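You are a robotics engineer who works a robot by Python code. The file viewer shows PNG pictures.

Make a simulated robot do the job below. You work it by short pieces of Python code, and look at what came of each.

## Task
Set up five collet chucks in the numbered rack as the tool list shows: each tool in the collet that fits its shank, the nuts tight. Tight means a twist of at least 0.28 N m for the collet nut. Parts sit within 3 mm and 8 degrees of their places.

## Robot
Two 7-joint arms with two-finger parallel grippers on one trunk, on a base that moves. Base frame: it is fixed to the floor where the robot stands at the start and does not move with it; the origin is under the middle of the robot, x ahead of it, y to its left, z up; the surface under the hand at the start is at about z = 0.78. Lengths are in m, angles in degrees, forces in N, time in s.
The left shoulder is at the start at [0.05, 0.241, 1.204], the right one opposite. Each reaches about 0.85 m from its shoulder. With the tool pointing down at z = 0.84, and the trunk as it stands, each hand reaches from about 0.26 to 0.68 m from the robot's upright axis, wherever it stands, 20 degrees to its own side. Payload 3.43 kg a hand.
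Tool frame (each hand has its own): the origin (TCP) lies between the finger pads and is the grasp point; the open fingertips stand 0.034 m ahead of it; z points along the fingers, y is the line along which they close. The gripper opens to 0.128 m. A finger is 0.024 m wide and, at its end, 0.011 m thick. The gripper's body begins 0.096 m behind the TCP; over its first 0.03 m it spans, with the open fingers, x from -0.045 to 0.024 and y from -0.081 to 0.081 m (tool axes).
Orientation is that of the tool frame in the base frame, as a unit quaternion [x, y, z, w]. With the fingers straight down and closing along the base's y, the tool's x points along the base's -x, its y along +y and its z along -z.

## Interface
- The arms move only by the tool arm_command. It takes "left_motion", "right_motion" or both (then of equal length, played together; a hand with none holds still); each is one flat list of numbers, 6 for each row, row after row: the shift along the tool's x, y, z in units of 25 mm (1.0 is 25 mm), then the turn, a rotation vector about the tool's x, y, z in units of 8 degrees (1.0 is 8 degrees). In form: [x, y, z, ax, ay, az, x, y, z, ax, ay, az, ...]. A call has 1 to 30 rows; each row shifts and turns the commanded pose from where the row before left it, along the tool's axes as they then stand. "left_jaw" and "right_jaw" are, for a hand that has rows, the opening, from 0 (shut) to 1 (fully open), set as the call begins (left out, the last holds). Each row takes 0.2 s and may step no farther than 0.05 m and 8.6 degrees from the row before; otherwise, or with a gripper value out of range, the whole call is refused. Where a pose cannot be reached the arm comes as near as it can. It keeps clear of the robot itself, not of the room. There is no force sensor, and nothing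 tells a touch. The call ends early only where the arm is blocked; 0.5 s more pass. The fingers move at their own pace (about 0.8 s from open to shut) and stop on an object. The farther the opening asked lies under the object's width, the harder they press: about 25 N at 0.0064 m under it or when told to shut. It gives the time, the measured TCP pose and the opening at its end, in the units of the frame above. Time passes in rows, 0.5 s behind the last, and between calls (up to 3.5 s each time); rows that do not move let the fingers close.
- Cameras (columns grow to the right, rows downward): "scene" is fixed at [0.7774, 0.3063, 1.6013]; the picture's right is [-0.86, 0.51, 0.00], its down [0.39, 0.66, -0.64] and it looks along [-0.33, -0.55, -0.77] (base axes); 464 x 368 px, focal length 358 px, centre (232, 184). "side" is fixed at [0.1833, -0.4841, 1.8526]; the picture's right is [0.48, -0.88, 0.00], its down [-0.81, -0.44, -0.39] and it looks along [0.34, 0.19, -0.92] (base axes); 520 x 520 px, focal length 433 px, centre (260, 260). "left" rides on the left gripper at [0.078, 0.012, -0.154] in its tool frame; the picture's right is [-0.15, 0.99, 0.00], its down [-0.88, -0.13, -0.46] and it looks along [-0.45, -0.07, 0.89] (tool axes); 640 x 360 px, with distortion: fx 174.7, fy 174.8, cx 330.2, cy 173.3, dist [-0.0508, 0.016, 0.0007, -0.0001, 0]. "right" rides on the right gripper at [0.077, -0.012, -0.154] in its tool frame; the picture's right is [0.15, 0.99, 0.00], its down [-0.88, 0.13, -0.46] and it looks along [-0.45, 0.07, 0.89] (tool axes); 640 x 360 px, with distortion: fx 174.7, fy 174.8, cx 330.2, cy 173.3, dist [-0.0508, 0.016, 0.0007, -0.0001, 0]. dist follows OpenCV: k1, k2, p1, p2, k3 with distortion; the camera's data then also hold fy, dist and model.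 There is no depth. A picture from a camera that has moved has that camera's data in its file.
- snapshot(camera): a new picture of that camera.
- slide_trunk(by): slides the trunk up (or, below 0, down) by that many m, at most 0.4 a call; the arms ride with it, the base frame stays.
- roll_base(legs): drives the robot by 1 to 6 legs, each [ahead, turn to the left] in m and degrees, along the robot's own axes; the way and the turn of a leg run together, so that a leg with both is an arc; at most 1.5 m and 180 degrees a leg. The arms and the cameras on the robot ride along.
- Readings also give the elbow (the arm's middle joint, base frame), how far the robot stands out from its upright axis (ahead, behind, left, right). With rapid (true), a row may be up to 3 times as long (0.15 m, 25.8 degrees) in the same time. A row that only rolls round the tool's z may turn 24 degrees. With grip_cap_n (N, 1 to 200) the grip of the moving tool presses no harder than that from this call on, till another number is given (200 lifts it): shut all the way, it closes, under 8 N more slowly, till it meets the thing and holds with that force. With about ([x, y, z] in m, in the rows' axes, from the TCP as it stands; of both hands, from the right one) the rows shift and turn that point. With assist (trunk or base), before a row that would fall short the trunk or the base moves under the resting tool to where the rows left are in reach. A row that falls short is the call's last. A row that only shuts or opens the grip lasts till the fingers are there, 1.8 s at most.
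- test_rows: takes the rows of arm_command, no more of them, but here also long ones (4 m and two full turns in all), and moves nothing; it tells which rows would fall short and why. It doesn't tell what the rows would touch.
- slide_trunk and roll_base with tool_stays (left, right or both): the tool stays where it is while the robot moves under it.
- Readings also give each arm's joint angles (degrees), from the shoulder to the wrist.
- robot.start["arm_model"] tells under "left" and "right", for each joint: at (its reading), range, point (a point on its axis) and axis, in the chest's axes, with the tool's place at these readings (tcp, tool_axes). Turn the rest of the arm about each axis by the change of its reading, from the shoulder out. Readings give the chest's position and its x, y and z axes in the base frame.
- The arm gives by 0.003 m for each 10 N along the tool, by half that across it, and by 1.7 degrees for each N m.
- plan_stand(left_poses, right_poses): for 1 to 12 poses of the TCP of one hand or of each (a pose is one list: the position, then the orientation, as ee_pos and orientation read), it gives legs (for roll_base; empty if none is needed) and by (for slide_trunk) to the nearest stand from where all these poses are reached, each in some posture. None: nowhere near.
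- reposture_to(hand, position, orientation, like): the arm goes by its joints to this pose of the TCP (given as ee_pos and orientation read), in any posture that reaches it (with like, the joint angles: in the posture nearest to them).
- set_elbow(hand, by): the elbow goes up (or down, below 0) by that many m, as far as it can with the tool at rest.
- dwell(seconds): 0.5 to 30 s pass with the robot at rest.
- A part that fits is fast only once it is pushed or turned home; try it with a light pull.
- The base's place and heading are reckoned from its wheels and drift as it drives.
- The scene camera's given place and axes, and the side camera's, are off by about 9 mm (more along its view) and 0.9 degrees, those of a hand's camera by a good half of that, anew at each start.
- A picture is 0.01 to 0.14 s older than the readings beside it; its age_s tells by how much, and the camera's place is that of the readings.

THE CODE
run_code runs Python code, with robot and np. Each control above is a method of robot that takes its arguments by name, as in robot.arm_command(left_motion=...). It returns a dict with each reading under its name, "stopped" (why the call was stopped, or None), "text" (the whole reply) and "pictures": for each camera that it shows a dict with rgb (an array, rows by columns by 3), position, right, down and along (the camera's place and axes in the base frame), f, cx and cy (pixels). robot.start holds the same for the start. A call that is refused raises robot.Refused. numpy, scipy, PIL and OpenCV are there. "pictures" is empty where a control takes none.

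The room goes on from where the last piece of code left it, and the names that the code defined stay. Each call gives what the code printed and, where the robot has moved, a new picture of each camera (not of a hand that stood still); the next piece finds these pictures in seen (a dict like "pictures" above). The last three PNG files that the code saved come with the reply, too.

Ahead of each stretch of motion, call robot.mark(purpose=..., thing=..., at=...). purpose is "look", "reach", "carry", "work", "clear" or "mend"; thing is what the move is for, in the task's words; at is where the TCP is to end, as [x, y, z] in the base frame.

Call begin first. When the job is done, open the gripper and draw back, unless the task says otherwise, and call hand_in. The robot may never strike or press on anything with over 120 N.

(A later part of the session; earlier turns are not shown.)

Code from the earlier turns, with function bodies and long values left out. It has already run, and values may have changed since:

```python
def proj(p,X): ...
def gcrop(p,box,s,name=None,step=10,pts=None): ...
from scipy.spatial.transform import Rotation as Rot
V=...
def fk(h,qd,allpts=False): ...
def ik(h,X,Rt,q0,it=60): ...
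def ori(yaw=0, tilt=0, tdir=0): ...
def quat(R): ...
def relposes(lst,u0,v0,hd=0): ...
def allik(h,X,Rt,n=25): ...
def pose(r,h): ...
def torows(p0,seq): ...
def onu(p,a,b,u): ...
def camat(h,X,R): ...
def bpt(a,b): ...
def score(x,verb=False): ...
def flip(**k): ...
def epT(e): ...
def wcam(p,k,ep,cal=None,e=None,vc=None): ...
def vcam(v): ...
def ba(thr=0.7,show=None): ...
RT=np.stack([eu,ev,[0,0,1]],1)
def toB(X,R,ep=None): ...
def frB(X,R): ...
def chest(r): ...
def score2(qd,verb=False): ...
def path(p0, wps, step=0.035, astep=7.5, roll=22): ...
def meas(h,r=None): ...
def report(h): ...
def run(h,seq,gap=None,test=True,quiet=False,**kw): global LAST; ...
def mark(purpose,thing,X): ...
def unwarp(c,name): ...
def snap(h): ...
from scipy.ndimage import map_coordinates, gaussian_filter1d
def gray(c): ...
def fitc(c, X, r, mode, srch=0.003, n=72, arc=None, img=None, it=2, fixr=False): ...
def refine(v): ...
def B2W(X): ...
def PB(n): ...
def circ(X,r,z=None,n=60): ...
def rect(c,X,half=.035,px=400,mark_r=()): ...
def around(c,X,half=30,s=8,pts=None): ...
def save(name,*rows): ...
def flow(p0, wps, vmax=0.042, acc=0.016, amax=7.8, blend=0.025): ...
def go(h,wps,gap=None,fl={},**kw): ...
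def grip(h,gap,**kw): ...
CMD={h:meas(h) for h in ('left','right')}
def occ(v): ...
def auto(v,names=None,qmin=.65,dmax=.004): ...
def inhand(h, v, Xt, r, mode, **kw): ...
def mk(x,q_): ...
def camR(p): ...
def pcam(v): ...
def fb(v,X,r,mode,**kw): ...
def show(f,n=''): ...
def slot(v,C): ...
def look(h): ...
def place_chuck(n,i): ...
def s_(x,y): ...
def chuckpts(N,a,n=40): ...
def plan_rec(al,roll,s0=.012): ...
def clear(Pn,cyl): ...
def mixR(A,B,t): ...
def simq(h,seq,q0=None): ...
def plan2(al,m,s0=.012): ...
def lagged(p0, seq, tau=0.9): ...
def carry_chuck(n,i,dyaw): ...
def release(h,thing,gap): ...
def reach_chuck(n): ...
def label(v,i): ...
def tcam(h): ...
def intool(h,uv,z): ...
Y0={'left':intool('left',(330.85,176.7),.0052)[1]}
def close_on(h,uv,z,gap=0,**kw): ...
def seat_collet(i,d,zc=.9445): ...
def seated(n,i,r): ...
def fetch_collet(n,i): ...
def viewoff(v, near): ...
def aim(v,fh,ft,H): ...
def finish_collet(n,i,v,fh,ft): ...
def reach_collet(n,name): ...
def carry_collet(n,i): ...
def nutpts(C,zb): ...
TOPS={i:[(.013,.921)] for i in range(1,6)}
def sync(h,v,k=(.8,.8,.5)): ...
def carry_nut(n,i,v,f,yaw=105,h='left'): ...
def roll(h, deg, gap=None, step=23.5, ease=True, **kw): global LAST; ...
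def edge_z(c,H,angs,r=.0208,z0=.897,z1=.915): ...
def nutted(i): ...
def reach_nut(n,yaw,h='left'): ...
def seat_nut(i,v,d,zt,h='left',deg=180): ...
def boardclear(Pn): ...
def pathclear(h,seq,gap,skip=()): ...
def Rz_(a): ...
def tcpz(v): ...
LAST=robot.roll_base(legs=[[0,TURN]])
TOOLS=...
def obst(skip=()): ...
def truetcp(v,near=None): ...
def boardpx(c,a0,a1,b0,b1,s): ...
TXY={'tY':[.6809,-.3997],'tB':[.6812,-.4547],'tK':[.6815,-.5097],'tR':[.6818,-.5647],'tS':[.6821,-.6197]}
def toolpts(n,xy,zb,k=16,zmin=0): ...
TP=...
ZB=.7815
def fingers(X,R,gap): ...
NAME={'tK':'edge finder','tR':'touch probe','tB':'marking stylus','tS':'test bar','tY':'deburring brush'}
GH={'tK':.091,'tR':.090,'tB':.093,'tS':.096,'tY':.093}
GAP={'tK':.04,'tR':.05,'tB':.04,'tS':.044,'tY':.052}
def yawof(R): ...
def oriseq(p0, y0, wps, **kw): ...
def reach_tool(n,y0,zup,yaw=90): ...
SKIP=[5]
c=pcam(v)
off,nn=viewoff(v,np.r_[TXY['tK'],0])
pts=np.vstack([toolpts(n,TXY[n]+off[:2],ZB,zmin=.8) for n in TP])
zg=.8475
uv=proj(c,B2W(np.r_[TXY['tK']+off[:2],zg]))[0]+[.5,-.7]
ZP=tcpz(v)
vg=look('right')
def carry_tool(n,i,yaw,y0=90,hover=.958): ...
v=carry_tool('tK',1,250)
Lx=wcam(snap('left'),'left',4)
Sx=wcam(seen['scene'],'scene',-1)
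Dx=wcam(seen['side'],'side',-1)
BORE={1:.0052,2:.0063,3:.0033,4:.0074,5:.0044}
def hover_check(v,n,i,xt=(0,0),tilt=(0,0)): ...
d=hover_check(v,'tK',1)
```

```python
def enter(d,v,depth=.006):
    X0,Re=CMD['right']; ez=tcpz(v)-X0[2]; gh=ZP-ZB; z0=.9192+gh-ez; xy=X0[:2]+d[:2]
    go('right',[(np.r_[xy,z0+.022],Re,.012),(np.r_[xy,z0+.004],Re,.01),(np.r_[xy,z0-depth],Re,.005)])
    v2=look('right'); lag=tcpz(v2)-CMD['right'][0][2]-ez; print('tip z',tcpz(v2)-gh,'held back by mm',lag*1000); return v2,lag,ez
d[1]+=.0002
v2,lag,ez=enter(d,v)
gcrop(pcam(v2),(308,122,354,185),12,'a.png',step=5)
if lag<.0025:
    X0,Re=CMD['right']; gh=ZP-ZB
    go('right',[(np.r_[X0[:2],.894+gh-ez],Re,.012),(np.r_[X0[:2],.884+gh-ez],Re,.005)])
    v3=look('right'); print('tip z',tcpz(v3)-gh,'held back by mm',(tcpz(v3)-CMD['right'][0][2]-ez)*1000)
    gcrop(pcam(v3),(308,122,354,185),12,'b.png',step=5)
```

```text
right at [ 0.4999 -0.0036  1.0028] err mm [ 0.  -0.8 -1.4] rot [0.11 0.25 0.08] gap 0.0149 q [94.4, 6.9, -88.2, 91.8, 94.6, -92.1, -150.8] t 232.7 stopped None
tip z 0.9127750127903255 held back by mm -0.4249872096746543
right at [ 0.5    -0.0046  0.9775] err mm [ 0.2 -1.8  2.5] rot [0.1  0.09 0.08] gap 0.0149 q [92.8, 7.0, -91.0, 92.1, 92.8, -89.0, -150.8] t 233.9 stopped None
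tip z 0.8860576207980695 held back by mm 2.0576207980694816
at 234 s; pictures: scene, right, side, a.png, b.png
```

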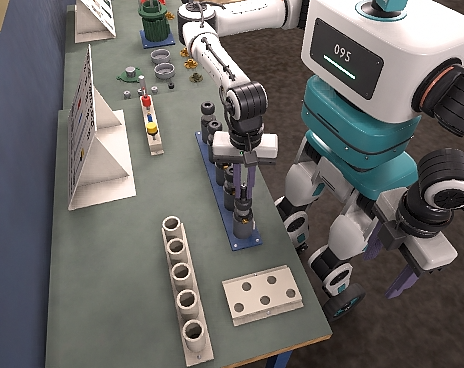

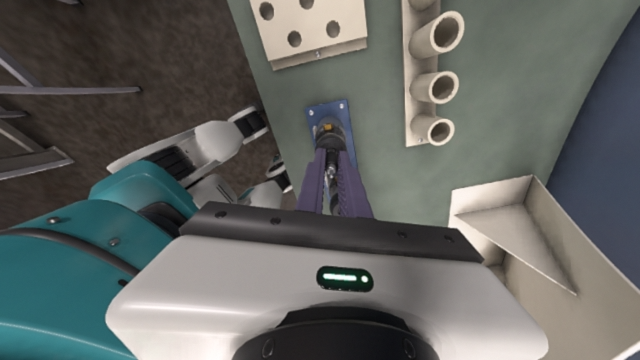

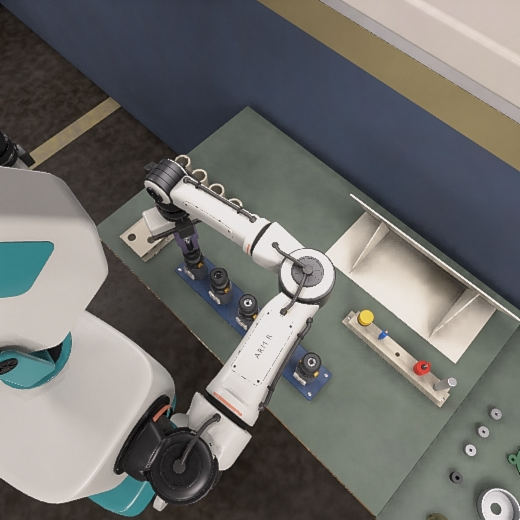

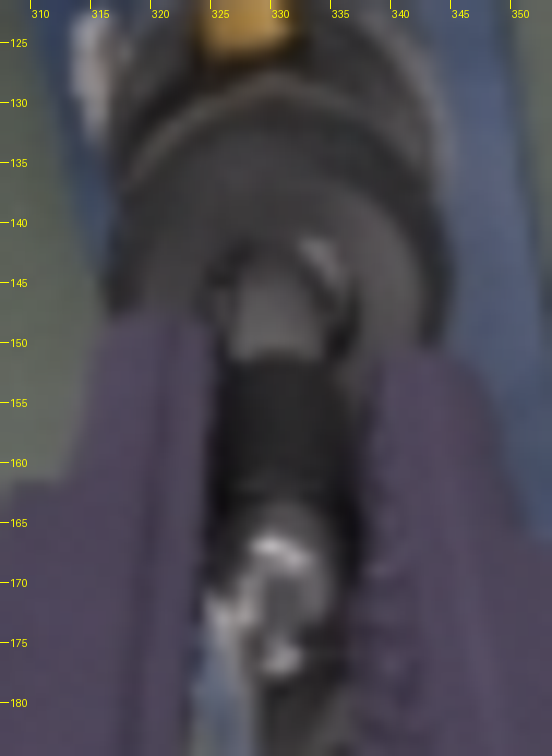

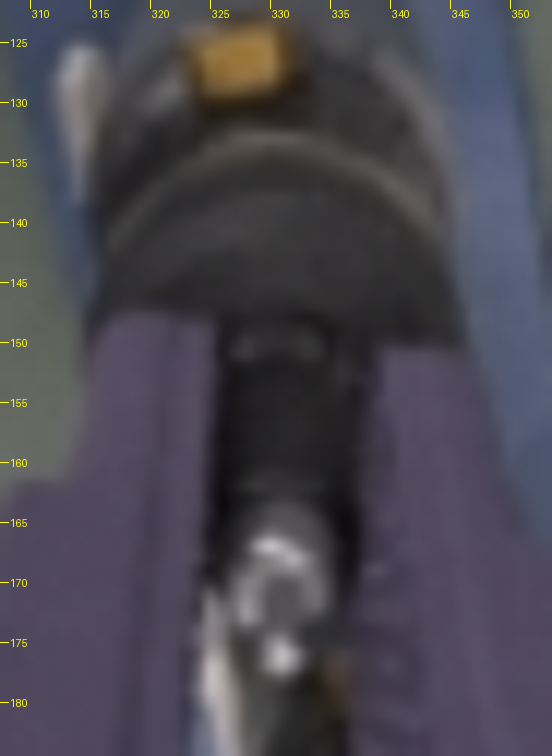

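```python
X0,Re=CMD['right']
mark('work','edge finder',X0)
run('right',[(X0-[0,0,.0025],Re)])
v4=look('right'); print('tip z',tcpz(v4)-gh,'held back by mm',(tcpz(v4)-CMD['right'][0][2]-ez)*1000)
Sa=wcam(snap('scene'),'scene',-1)
mark('clear','edge finder',X0); grip('right',.058)
v5=look('right'); auto(v5); print(tcpz(v5))
Sb=wcam(snap('scene'),'scene',-1); Lx=wcam(snap('left'),'left',4); H=PB('m1')
p2=toolpts('tK',H[:2],.886,zmin=.93)
gcrop(pcam(v5),(308,122,354,185),12,'a.png',step=5,pts=proj(pcam(v5),p2+B2W(viewoff(v5,H)[0])))
save('b.png',[around(Sa,H+[0,0,.025],24,12,p2),around(Sb,H+[0,0,.025],24,12,p2),around(Lx,H+[0,0,.005],24,12,p2)])
```

```text
right at [ 0.4999 -0.0045  0.9775] err mm [ 0.1 -1.7  5. ] rot [0.02 0.17 0.08] gap 0.0149 q [92.8, 6.9, -91.1, 92.0, 92.8, -89.1, -150.8] t 234.3 stopped None
tip z 0.8860706212459198 held back by mm 4.5706212459197815
right at [ 0.4982 -0.0022  0.9724] err mm [-1.6  0.6 -0.1] rot [-0.15 -0.15  0.24] gap 0.0581 q [92.5, 6.8, -91.4, 92.2, 92.4, -88.9, -150.6] t 235.5 stopped None
R94 [('sLF', [-0.3, -0.6]), ('sLB', [-0.4, -1.1])]
0.9726638265443102
at 236 s; pictures: scene, right, side, a.png, b.png
```

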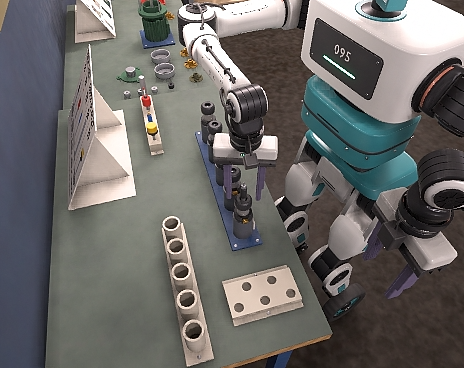

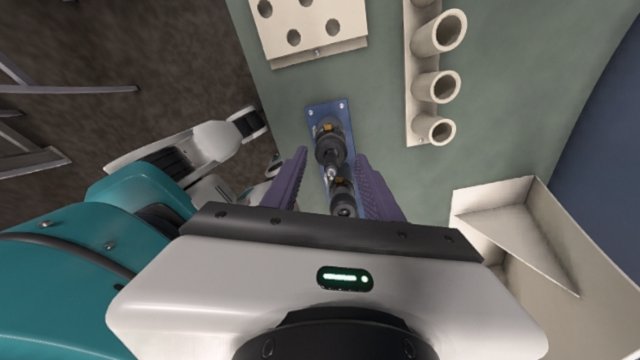

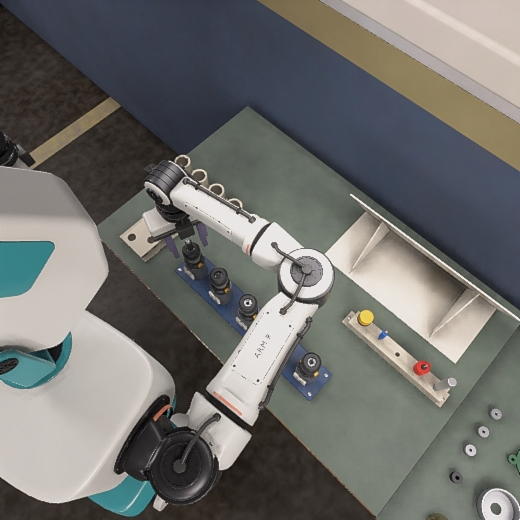

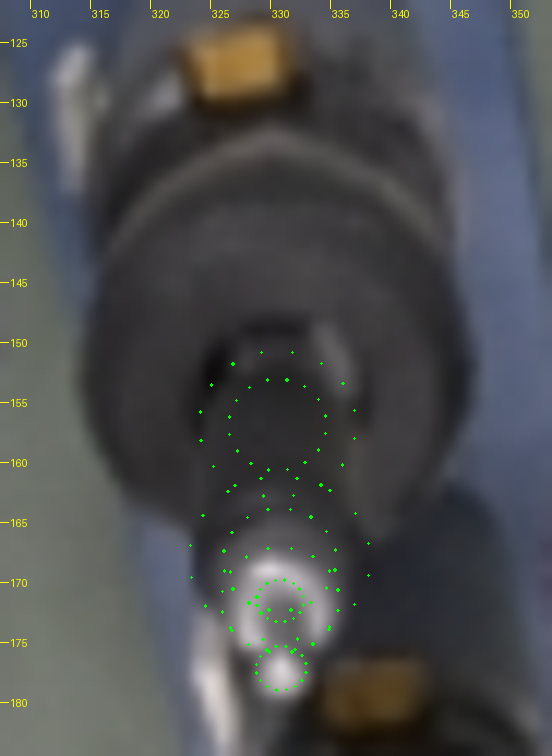

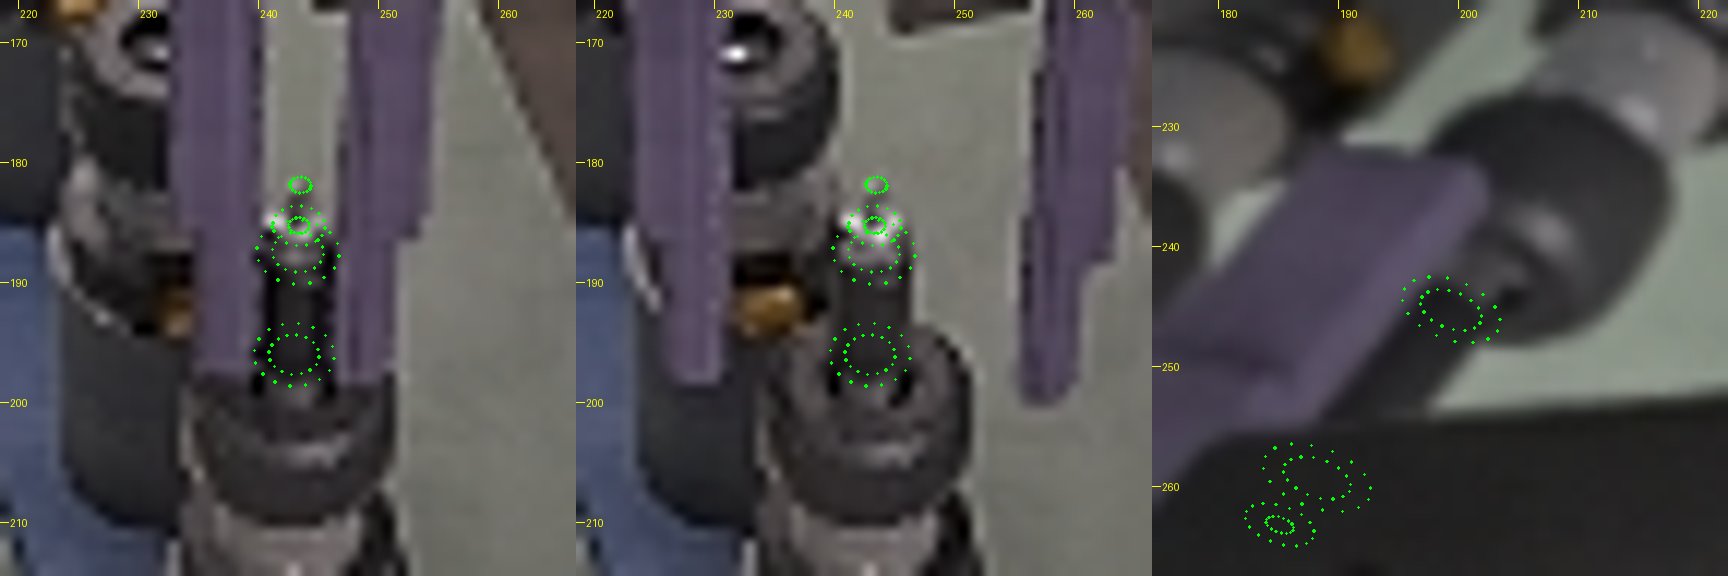

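```python
def nutz(i,c=None):
    c=c or wcam(snap('left'),'left',4); H=PB('m%d'%i); a0=np.degrees(np.arctan2(*((c['position']@RT-H)[1::-1])))
    zs=np.linspace(.894,.912,181); out=[]
    for a in np.radians(a0+np.arange(-20,21,5)):
        uv=proj(c,B2W(np.stack([np.full(181,H[0]+.0208*np.cos(a)),np.full(181,H[1]+.0208*np.sin(a)),zs],1)))
        g=gaussian_filter1d(map_coordinates(gray(c),[uv[:,1],uv[:,0]],order=3),5,order=1); out.append(zs[g.argmin()])
    return np.median(out)
print([round(nutz(i,Lx),4) for i in range(1,6)])
def to_nut(i,v,back=14):
    H=PB('m%d'%i); Xt,_=truetcp(v,H); X0,Re=CMD['right']; Xe=X0+np.r_[H[:2]-Xt[:2],.9425-Xt[2]]; print('to nut',((Xe-X0)*1000).round(1)); assert np.linalg.norm((Xe-X0)[:2])<.004
    mark('reach','collet nut',Xe)
    go('right',[(Xe,Rz_(back)@Re,.016)],quiet=True); report('right'); e0=lagz()
    mark('work','collet nut',Xe); grip('right',0); return e0
def lagz(): return np.degrees(Rot.from_matrix(meas('right')[1]@CMD['right'][1].T).as_rotvec())[2]
TOPS[1]=[(.022,.931),(.008,.989)]
to_nut(1,v5)
roll('right',165); print('nut bottom',nutz(1))
```

```text
[np.float64(0.9058), np.float64(0.9049), np.float64(0.9048), np.float64(0.9046), np.float64(0.9041)]
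to nut [  0.1   1.2 -30.2]
right at [ 0.4986 -0.0036  0.9412] err mm [-1.3 -2.  -1.2] rot [-0.13 -0.17  0.12] gap 0.0581 q [89.4, 6.5, -93.5, 91.9, 89.2, -86.6, -164.4] t 236.7 stopped None
right at [ 0.4985 -0.0029  0.9409] err mm [-1.4 -1.3 -1.5] rot [-0.06 -0.08  0.12] gap 0.0414 q [89.3, 6.5, -93.5, 91.7, 89.2, -86.6, -164.5] t 237.9 stopped None
right at [ 0.4996 -0.0019  0.9415] err mm [-0.3 -0.3 -0.9] rot [-0.2  -0.12  0.24] gap 0.0414 q [88.4, 6.4, -93.1, 91.7, 88.2, -87.0, 0.4] t 240.4 stopped None
nut bottom 0.905
at 240 s; pictures: scene, right, side
```

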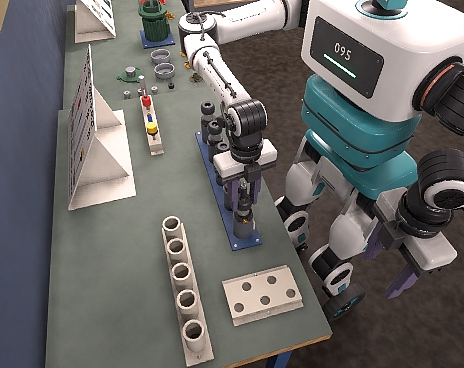

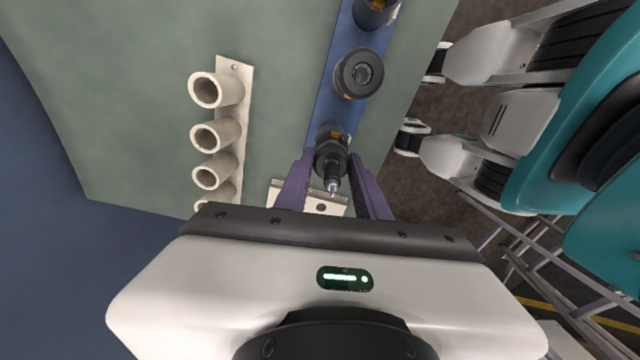

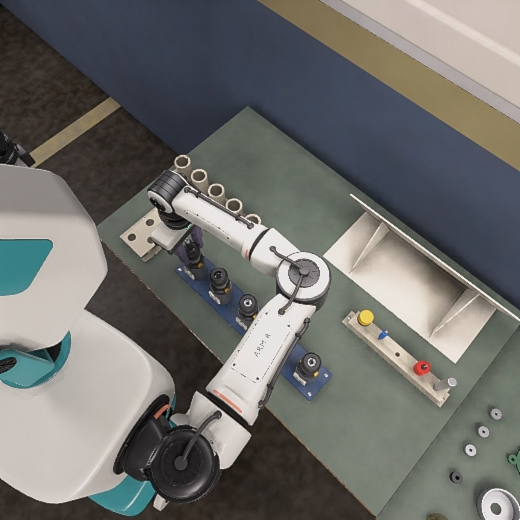

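```python
roll('right',165); print('nut bottom',nutz(1))
Lx=wcam(snap('left'),'left',4); v=look('right')
save('a.png',[around(Lx,PB('m1'),32,9),around(pcam(v),PB('m1'),32,9)])
```

```text
right at [ 0.4996 -0.0018  0.9412] err mm [-0.4 -0.2 -1.2] rot [0.11 0.22 0.23] gap 0.0411 q [87.0, 6.8, -91.0, 91.8, 87.0, -88.6, 165.2] t 242.4 stopped None
nut bottom 0.9044
at 242 s; pictures: scene, right, side, a.png
```

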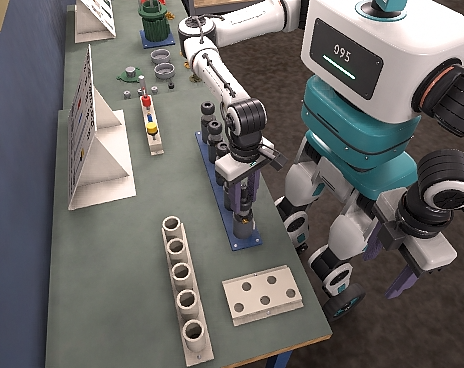

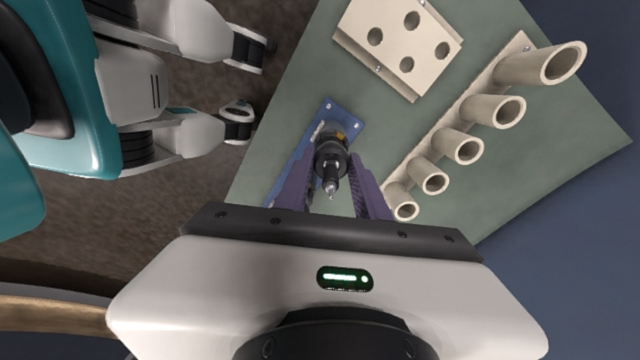

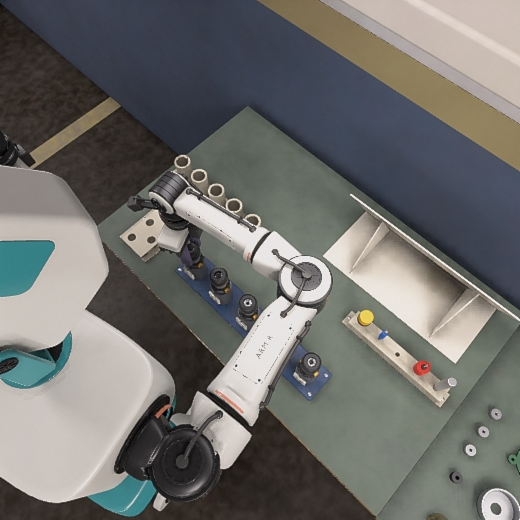

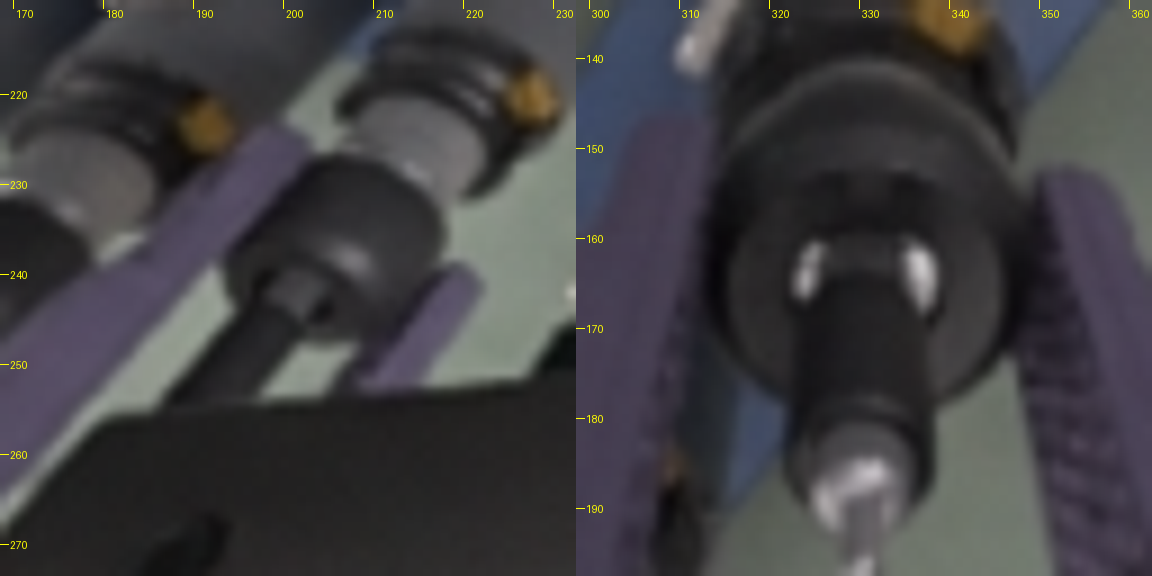

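```python
def rewind(deg):
    grip('right',.055,quiet=True); roll('right',-deg); grip('right',0,quiet=True); print('gap',LAST['right_finger_gap'],'lag',lagz())
rewind(330)
roll('right',110); print('nut bottom',nutz(1))
if lagz()<.7:
    roll('right',110); print('nut bottom',nutz(1))
if lagz()<.7:
    roll('right',110); print('nut bottom',nutz(1))
```

```text
right at [ 0.4987 -0.0019  0.9406] err mm [-1.2 -0.3 -1.8] rot [-0.04 -0.24  0.38] gap 0.055 q [89.0, 6.5, -93.9, 92.0, 88.6, -86.2, -164.6] t 247.0 stopped None
gap 0.0412 lag 0.37602266511320737
right at [ 0.4989 -0.0013  0.9406] err mm [-1.   0.2 -1.8] rot [-0.1   0.02  0.24] gap 0.0412 q [89.8, 6.6, -93.5, 91.7, 89.9, -86.5, -54.7] t 249.8 stopped None
nut bottom 0.9039
right at [ 0.4993 -0.0031  0.9412] err mm [-0.6 -1.5 -1.2] rot [ 0.33 -0.08  0.13] gap 0.0412 q [89.8, 6.9, -93.2, 92.2, 89.5, -86.5, 55.7] t 251.3 stopped None
nut bottom 0.8961
right at [ 0.4992 -0.0031  0.9407] err mm [-0.7 -1.5 -1.7] rot [-0.03 -0.35  0.23] gap 0.0412 q [88.8, 6.5, -92.6, 91.9, 88.5, -87.5, 165.4] t 252.9 stopped None
nut bottom 0.9033
at 253 s; pictures: scene, side
```

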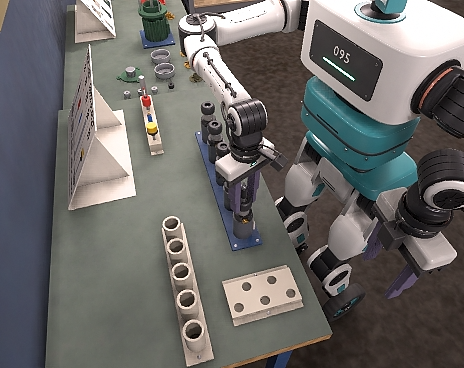

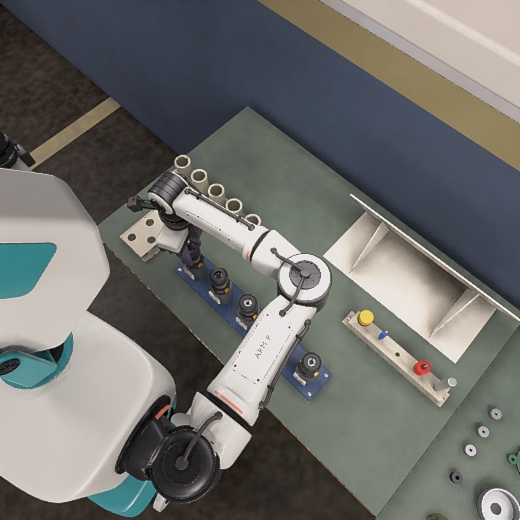

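```python
rewind(330)
for k in range(3):
    roll('right',110); print('nut bottom',nutz(1))
    if lagz()>.7: break
Lx=wcam(snap('left'),'left',4); v=look('right')
save('a.png',[around(Lx,PB('m1'),32,9),around(pcam(v),PB('m1'),32,9)])
```

```text
right at [ 0.499  -0.0023  0.942 ] err mm [-0.9 -0.8 -0.4] rot [-0.16  0.16  0.28] gap 0.0553 q [90.2, 6.5, -93.6, 91.8, 90.1, -86.6, -164.7] t 257.1 stopped None
gap 0.0413 lag 0.3760830627213287
right at [ 0.4979 -0.0025  0.9404] err mm [-2. -1. -2.] rot [0.04 0.24 0.09] gap 0.0413 q [89.3, 6.6, -93.3, 91.8, 89.3, -86.6, -54.5] t 259.9 stopped None
nut bottom 0.9029
right at [ 0.4985 -0.0021  0.9413] err mm [-1.4 -0.5 -1.1] rot [ 0.13 -0.19 -0.09] gap 0.0413 q [90.0, 6.6, -93.2, 92.0, 89.6, -86.8, 56.0] t 261.6 stopped None
nut bottom 0.8949
right at [ 0.4991 -0.0015  0.9403] err mm [-0.8  0.1 -2.1] rot [-0.19 -0.15 -0.09] gap 0.0413 q [89.3, 6.5, -93.1, 91.9, 89.1, -87.0, 165.8] t 263.1 stopped None
nut bottom 0.9014
at 263 s; pictures: scene, side, a.png
```

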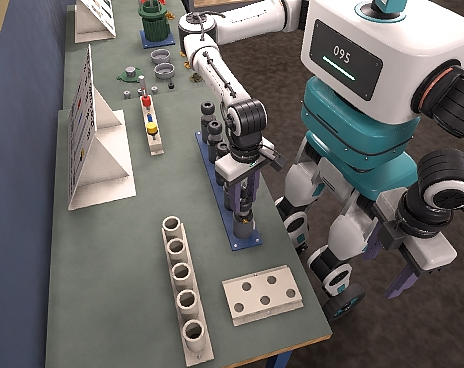

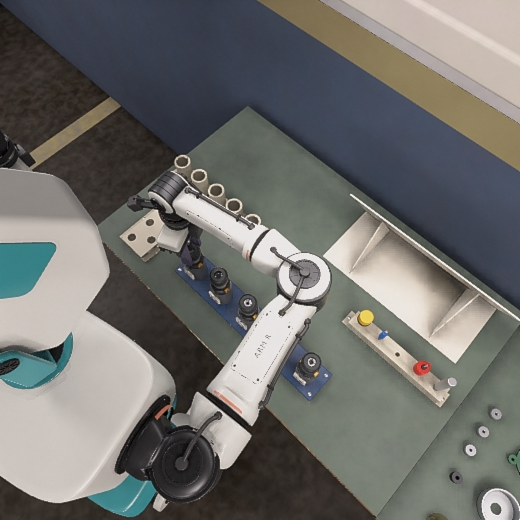

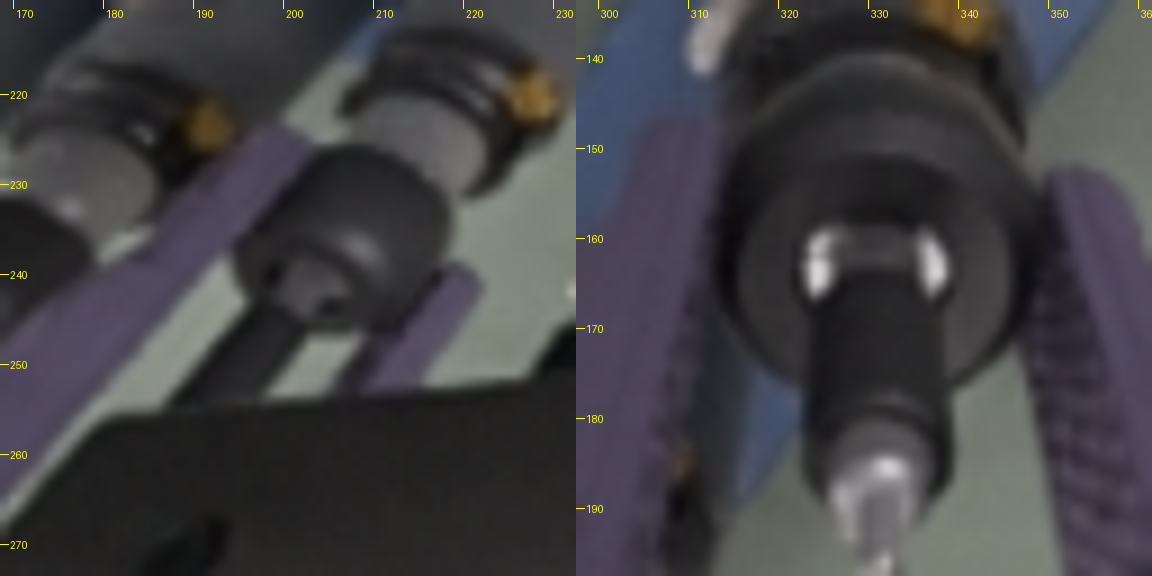

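```python
def rewind(deg,dz=0):
    grip('right',.055,quiet=True); roll('right',-deg); X,R=CMD['right']
    if dz: run('right',[(X-[0,0,dz],R)]*3,0,test=False,quiet=True)
    else: grip('right',0,quiet=True)
    print('gap',LAST['right_finger_gap'],'lag',lagz())
rewind(330,.003)
for k in range(3):
    roll('right',110); print('nut bottom',nutz(1))
    if lagz()>.7: break
Lx=wcam(snap('left'),'left',4); v=look('right')
save('a.png',[around(Lx,PB('m1'),32,9),around(pcam(v),PB('m1'),32,9)])
```

```text
right at [ 0.4978 -0.0025  0.9418] err mm [-2.1 -0.9 -0.6] rot [-0.13 -0.17  0.38] gap 0.0552 q [89.3, 6.6, -92.9, 92.2, 89.0, -87.2, -164.4] t 267.2 stopped None
gap 0.0413 lag 0.2816078939534319
right at [ 0.4986 -0.0017  0.9388] err mm [-1.3 -0.1 -0.6] rot [-0.1   0.02  0.09] gap 0.0413 q [89.4, 6.5, -93.6, 91.7, 89.3, -86.4, -54.3] t 270.0 stopped None
nut bottom 0.901
right at [ 0.4994 -0.0011  0.9379] err mm [-0.5  0.5 -1.5] rot [ 0.12  0.07 -0.2 ] gap 0.0413 q [88.2, 6.6, -93.0, 91.6, 88.1, -86.8, 55.7] t 271.6 stopped None
nut bottom 0.9018
right at [ 0.501  -0.0033  0.9378] err mm [ 1.1 -1.8 -1.6] rot [-0.03 -0.35  0.23] gap 0.0413 q [87.6, 6.7, -92.5, 92.1, 87.1, -87.4, 165.8] t 273.1 stopped None
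nut bottom 0.9
at 273 s; pictures: scene, side, a.png
```

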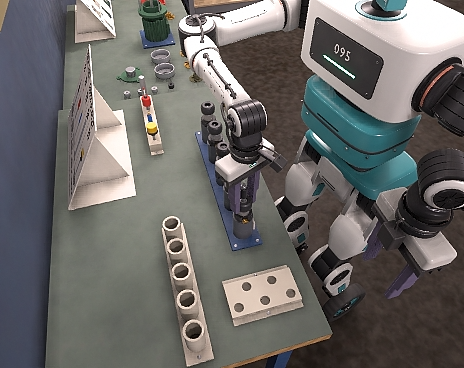

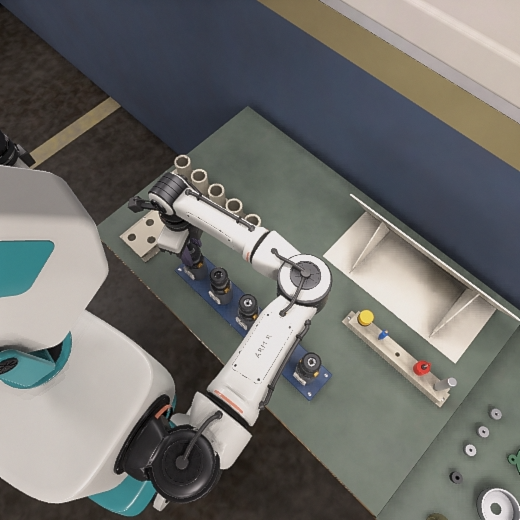

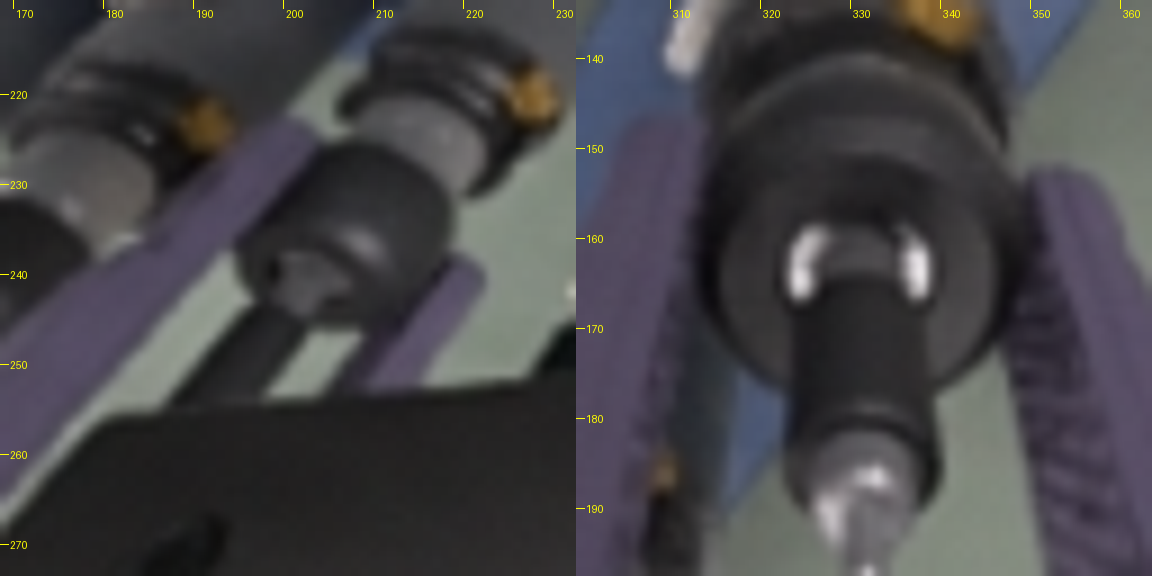

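```python
print('start nutz',nutz(1),'lag',lagz(), CMD['right'][0])
mark('work','collet nut',CMD['right'][0])
rewind(330)
print('nutz',nutz(1))
roll('right',110); print('lag',lagz(),'nutz',nutz(1))
```

```text
start nutz 0.9 lag 0.23345249505329868 [ 0.4999 -0.0016  0.9394]
right at [ 0.4985 -0.0029  0.9371] err mm [-1.4 -1.3 -2.3] rot [ 0.2  -0.3   0.12] gap 0.0551 q [89.7, 6.7, -93.9, 92.2, 89.2, -86.1, -164.3] t 277.5 stopped None
gap 0.0411 lag 0.1222125630776302
nutz 0.9003
right at [ 0.4982 -0.0013  0.9393] err mm [-1.7  0.3 -0.1] rot [-0.   -0.22  0.09] gap 0.0411 q [89.3, 6.5, -93.4, 91.9, 88.9, -86.6, -54.3] t 280.5 stopped None
lag 0.09238780794937422 nutz 0.9
at 281 s; pictures: scene, right, side
```

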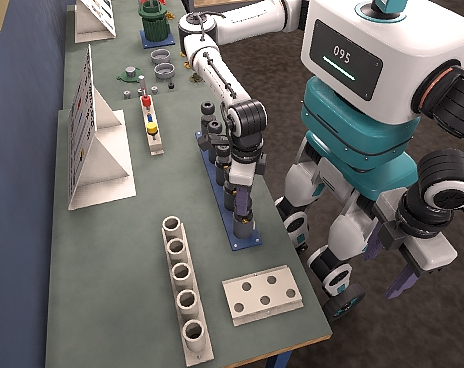

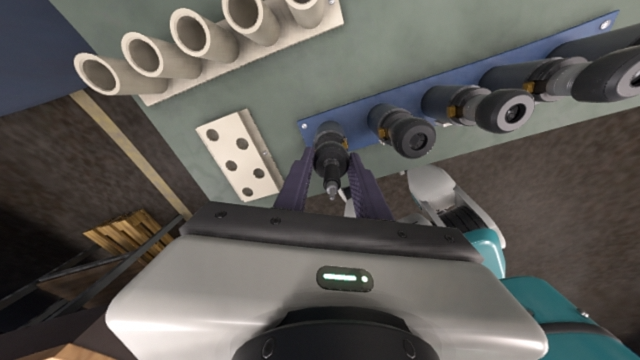

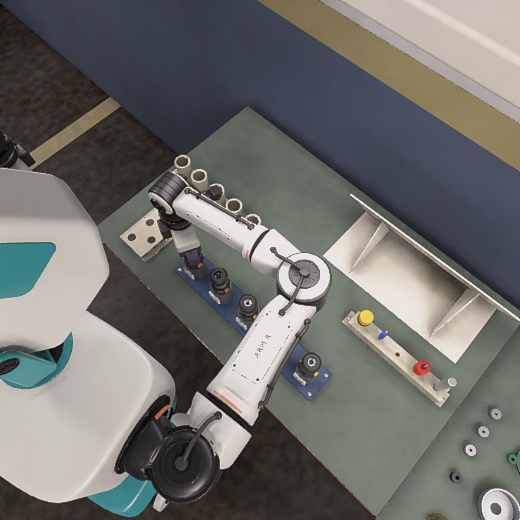

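```python
roll('right',220); print('lag',lagz(),'nutz',nutz(1))
c=wcam(snap('left'),'left',4); H=PB('m1')
save('b.png',[around(c,np.r_[H[:2],.91],30,10,np.zeros((0,3)))]) if 0 else None
uv=proj(c,B2W(np.r_[H[:2],.91]))[0]; print(uv)
gcrop(c,(int(uv[0]-50),int(uv[1]-40),int(uv[0]+50),int(uv[1]+40)),9,'a.png',step=10)
```

```text
right at [ 0.4983 -0.0014  0.939 ] err mm [-1.6  0.2 -0.4] rot [0.17 0.06 0.56] gap 0.042 q [87.7, 6.6, -92.5, 91.7, 87.6, -87.3, 164.9] t 283.2 stopped None
lag 0.5565399111028062 nutz 0.8986000000000001
[207.2437 235.5668]
at 283 s; pictures: scene, right, side, a.png
```

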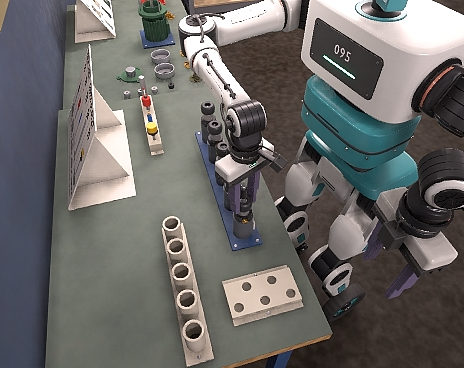

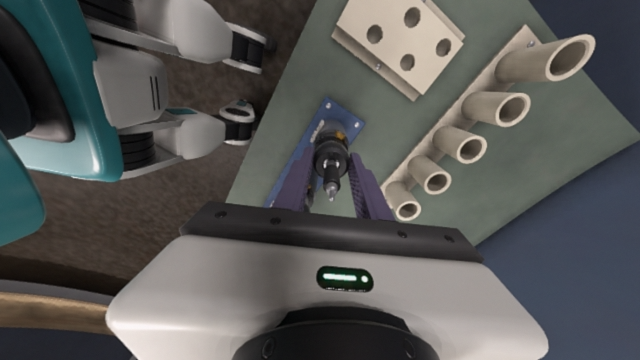

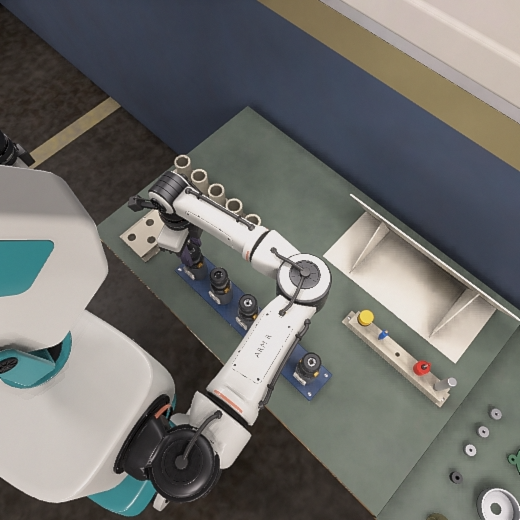

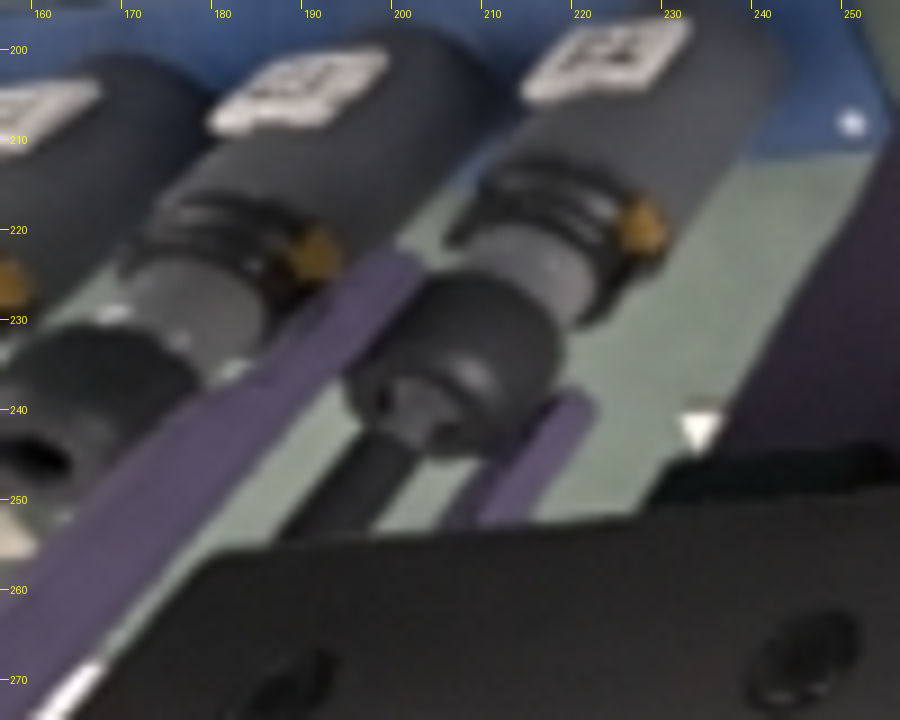

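```python
v0=look('right')
roll('right',5,ease=False); print('lag',lagz(),'nutz',nutz(1))
v1=look('right')
```

```text
right at [ 0.4995 -0.0034  0.9395] err mm [-0.4 -1.9  0.1] rot [ 0.06 -0.15  0.52] gap 0.0423 q [87.5, 6.8, -92.2, 91.9, 87.4, -87.5, 170.1] t 283.7 stopped None
lag 0.5239967098986147 nutz 0.9001
at 284 s; pictures: scene, right, side
```

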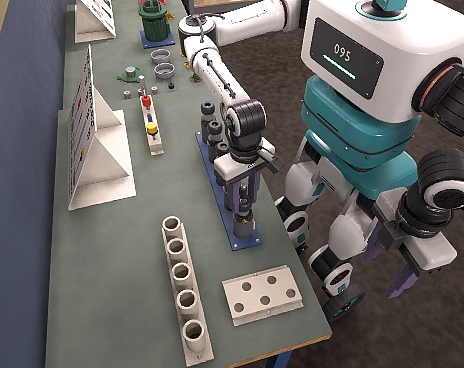

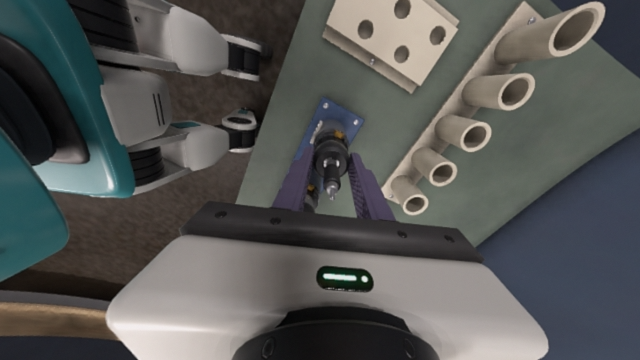

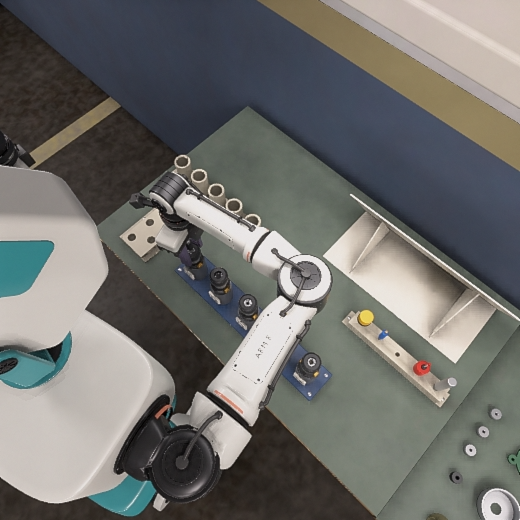

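```python
from PIL import Image
def crop(rgb,box,s): 
    return np.array(Image.fromarray(rgb).crop(box).resize(((box[2]-box[0])*s,(box[3]-box[1])*s),Image.BICUBIC))
def gam(a,g=.55): return (255*(a/255.)**g).astype(np.uint8)
ims=[gam(crop(V[v]['p']['rgb'],(300,120,364,205),9)) for v in (v0,v1)]
Image.fromarray(np.hstack(ims)).save('a.png')
cs=[wcam(snap('left'),'left',4) for k in range(4)]
print([round(nutz(1,c),4) for c in cs])
avg=np.mean([c['rgb'] for c in cs],0).astype(np.uint8)
Image.fromarray(gam(crop(avg,(157,195,257,275),10),.7)).save('b.png')
print(LAST['text'])
```

```text
[np.float64(0.9), np.float64(0.9001), np.float64(0.9), np.float64(0.9001)]
time_s: 283.7
left_ee_pos: [0.3855, 0.1907, 1.031]
left_orientation: [0.125, 0.992, 0.001, 0.0]
left_finger_gap: 0.0662
left_joint angles: [118.1, 87.9, -104.2, 130.3, -80.1, 99.9, -150.3]
left_elbow: [0.1602, 0.3799, 1.2122]
right_ee_pos: [0.4767, -0.1353, 0.9397]
right_orientation: [0.681, 0.733, 0.001, 0.001]
right_finger_gap: 0.0423
right_joint angles: [87.5, 6.8, -92.2, 91.9, 87.4, -87.5, 170.1]
right_elbow: [0.4254, -0.4281, 1.1886]
right joints allow a turn about the tool's z of: [0.0, -340.0]
trunk travel left (down, up): [-0.37, 0.031]
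robot x, y, heading: [0.0714, -0.1679, -0.9]
stands out: [0.472, 0.28, 0.613, 0.307]
chest position: [0.0713, -0.1673, 1.2027]
chest axes: [[0.9999, -0.017, -0.0002], [0.017, 0.9999, 0.0], [0.0002, 0.0, 1.0]]
at 284 s; pictures: a.png, b.png
```

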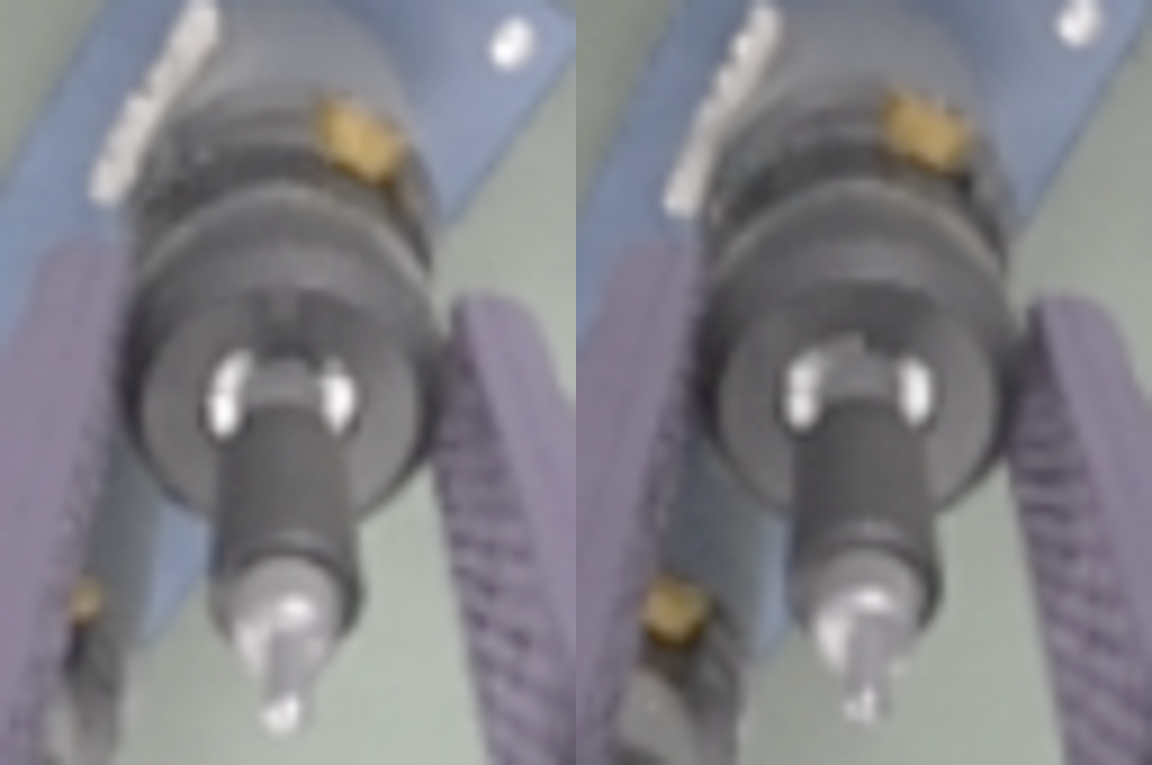

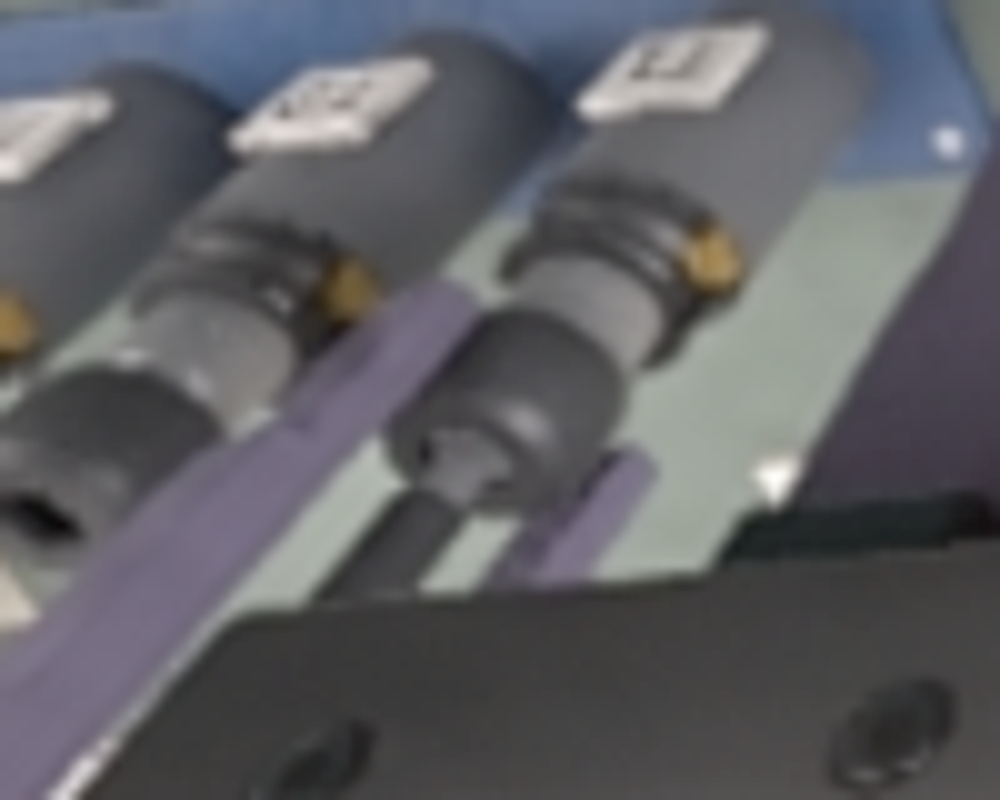

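```python
print([round(nutz(i,cs[0]),4) for i in range(1,6)])
print(cs[0]['position'])
print([k for k in V if k[0]=='L'][-8:], [k for k in V if k[0]=='R'][-8:])
```

```text
[np.float64(0.9), np.float64(0.9047), np.float64(0.9048), np.float64(0.9048), np.float64(0.9044)]
[0.3165 0.2205 1.1755]
['L73', 'L74', 'L75', 'L76', 'L77', 'L78', 'L79', 'L82'] ['R92', 'R93', 'R94', 'R95', 'R96', 'R97', 'R98', 'R99']
at 284 s; pictures: none, as the robot has not moved
```

```python
import cv2
def bgrot(va,vb,show=False):
    # rotation of the hand (deg, about tool z, + = clockwise from above) between two pictures, from background features
    a=V[va]['p']; b=V[vb]['p']
    ga=cv2.cvtColor(a['rgb'],cv2.COLOR_RGB2GRAY); gb=cv2.cvtColor(b['rgb'],cv2.COLOR_RGB2GRAY)
    m=np.full(ga.shape,255,np.uint8); m[185:,90:570]=0; m[110:215,255:410]=0
    p=cv2.goodFeaturesToTrack(ga,300,.02,6,mask=m)
    q,st,er=cv2.calcOpticalFlowPyrLK(ga,gb,p,None,winSize=(15,15),maxLevel=2)
    p=p[st[:,0]==1,0]; q=q[st[:,0]==1,0]
    K=np.array([[174.7,0,330.2],[0,174.8,173.3],[0,0,1]]); D=np.array([-0.0508,0.016,0.0007,-0.0001,0])
    t=tcam('right'); M=np.stack([t['right'],t['down'],t['along']],1)
    def rays(u):
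        n=cv2.undistortPoints(u.reshape(-1,1,2).astype(np.float64),K,D)[:,0]; return np.c_[n,np.ones(len(n))]@M.T
    ra=rays(p); rb=rays(q); C=t['position']
    # depth: points taken on a plane at the bench height or, beyond its edge, on the floor
    Xw,Rw=CMD['right']; cw=Xw+Rw@C; dw=ra@Rw.T
    s=(.80-cw[2])/dw[:,2]; Pw=cw+dw*s[:,None]; offb=(Pw[:,0]<.455)
    s[offb]=((.2-cw[2])/dw[:,2])[offb]; ok=(dw[:,2]<-.15)
    P=(C+ra*s[:,None])[ok]; rb=rb[ok]; rb/=np.linalg.norm(rb,axis=1)[:,None]
    from scipy.optimize import least_squares
    def res(x):
        Q=(P-x[3:])@Rot.from_rotvec(x[:3]).as_matrix()-C; Q/=np.linalg.norm(Q,axis=1)[:,None]
        return np.r_[((Q-rb)*175).ravel(),x[3:]*100]
    r=least_squares(res,np.zeros(6),loss='soft_l1',f_scale=.15)
    return np.degrees(r.x[:3]).round(2),(r.x[3:]*1000).round(2),len(P)
print('5 deg step seen as',bgrot(v0,v1))
va=look('right'); print('same',bgrot(v1,va))
grip('right',.055,grip_cap_n=200); vb=look('right'); print('spring-back',bgrot(va,vb),'lag',lagz())
```

```text
5 deg step seen as (array([-0.42,  0.47,  4.68]), array([-2.43, -0.81, -0.79]), 178)
same (array([-0.,  0., -0.]), array([-0.03,  0.01,  0.01]), 171)
right at [ 0.4986 -0.0031  0.9386] err mm [-1.3 -1.5 -0.8] rot [0.02 0.01 0.04] gap 0.0555 q [87.5, 6.7, -92.3, 92.0, 87.4, -87.5, 170.7] t 284.5 stopped None
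spring-back (array([0.04, 0.03, 0.58]), array([ 0.71, -1.09,  0.21]), 171) lag 0.03836305382545
at 285 s; pictures: scene, right, side
```

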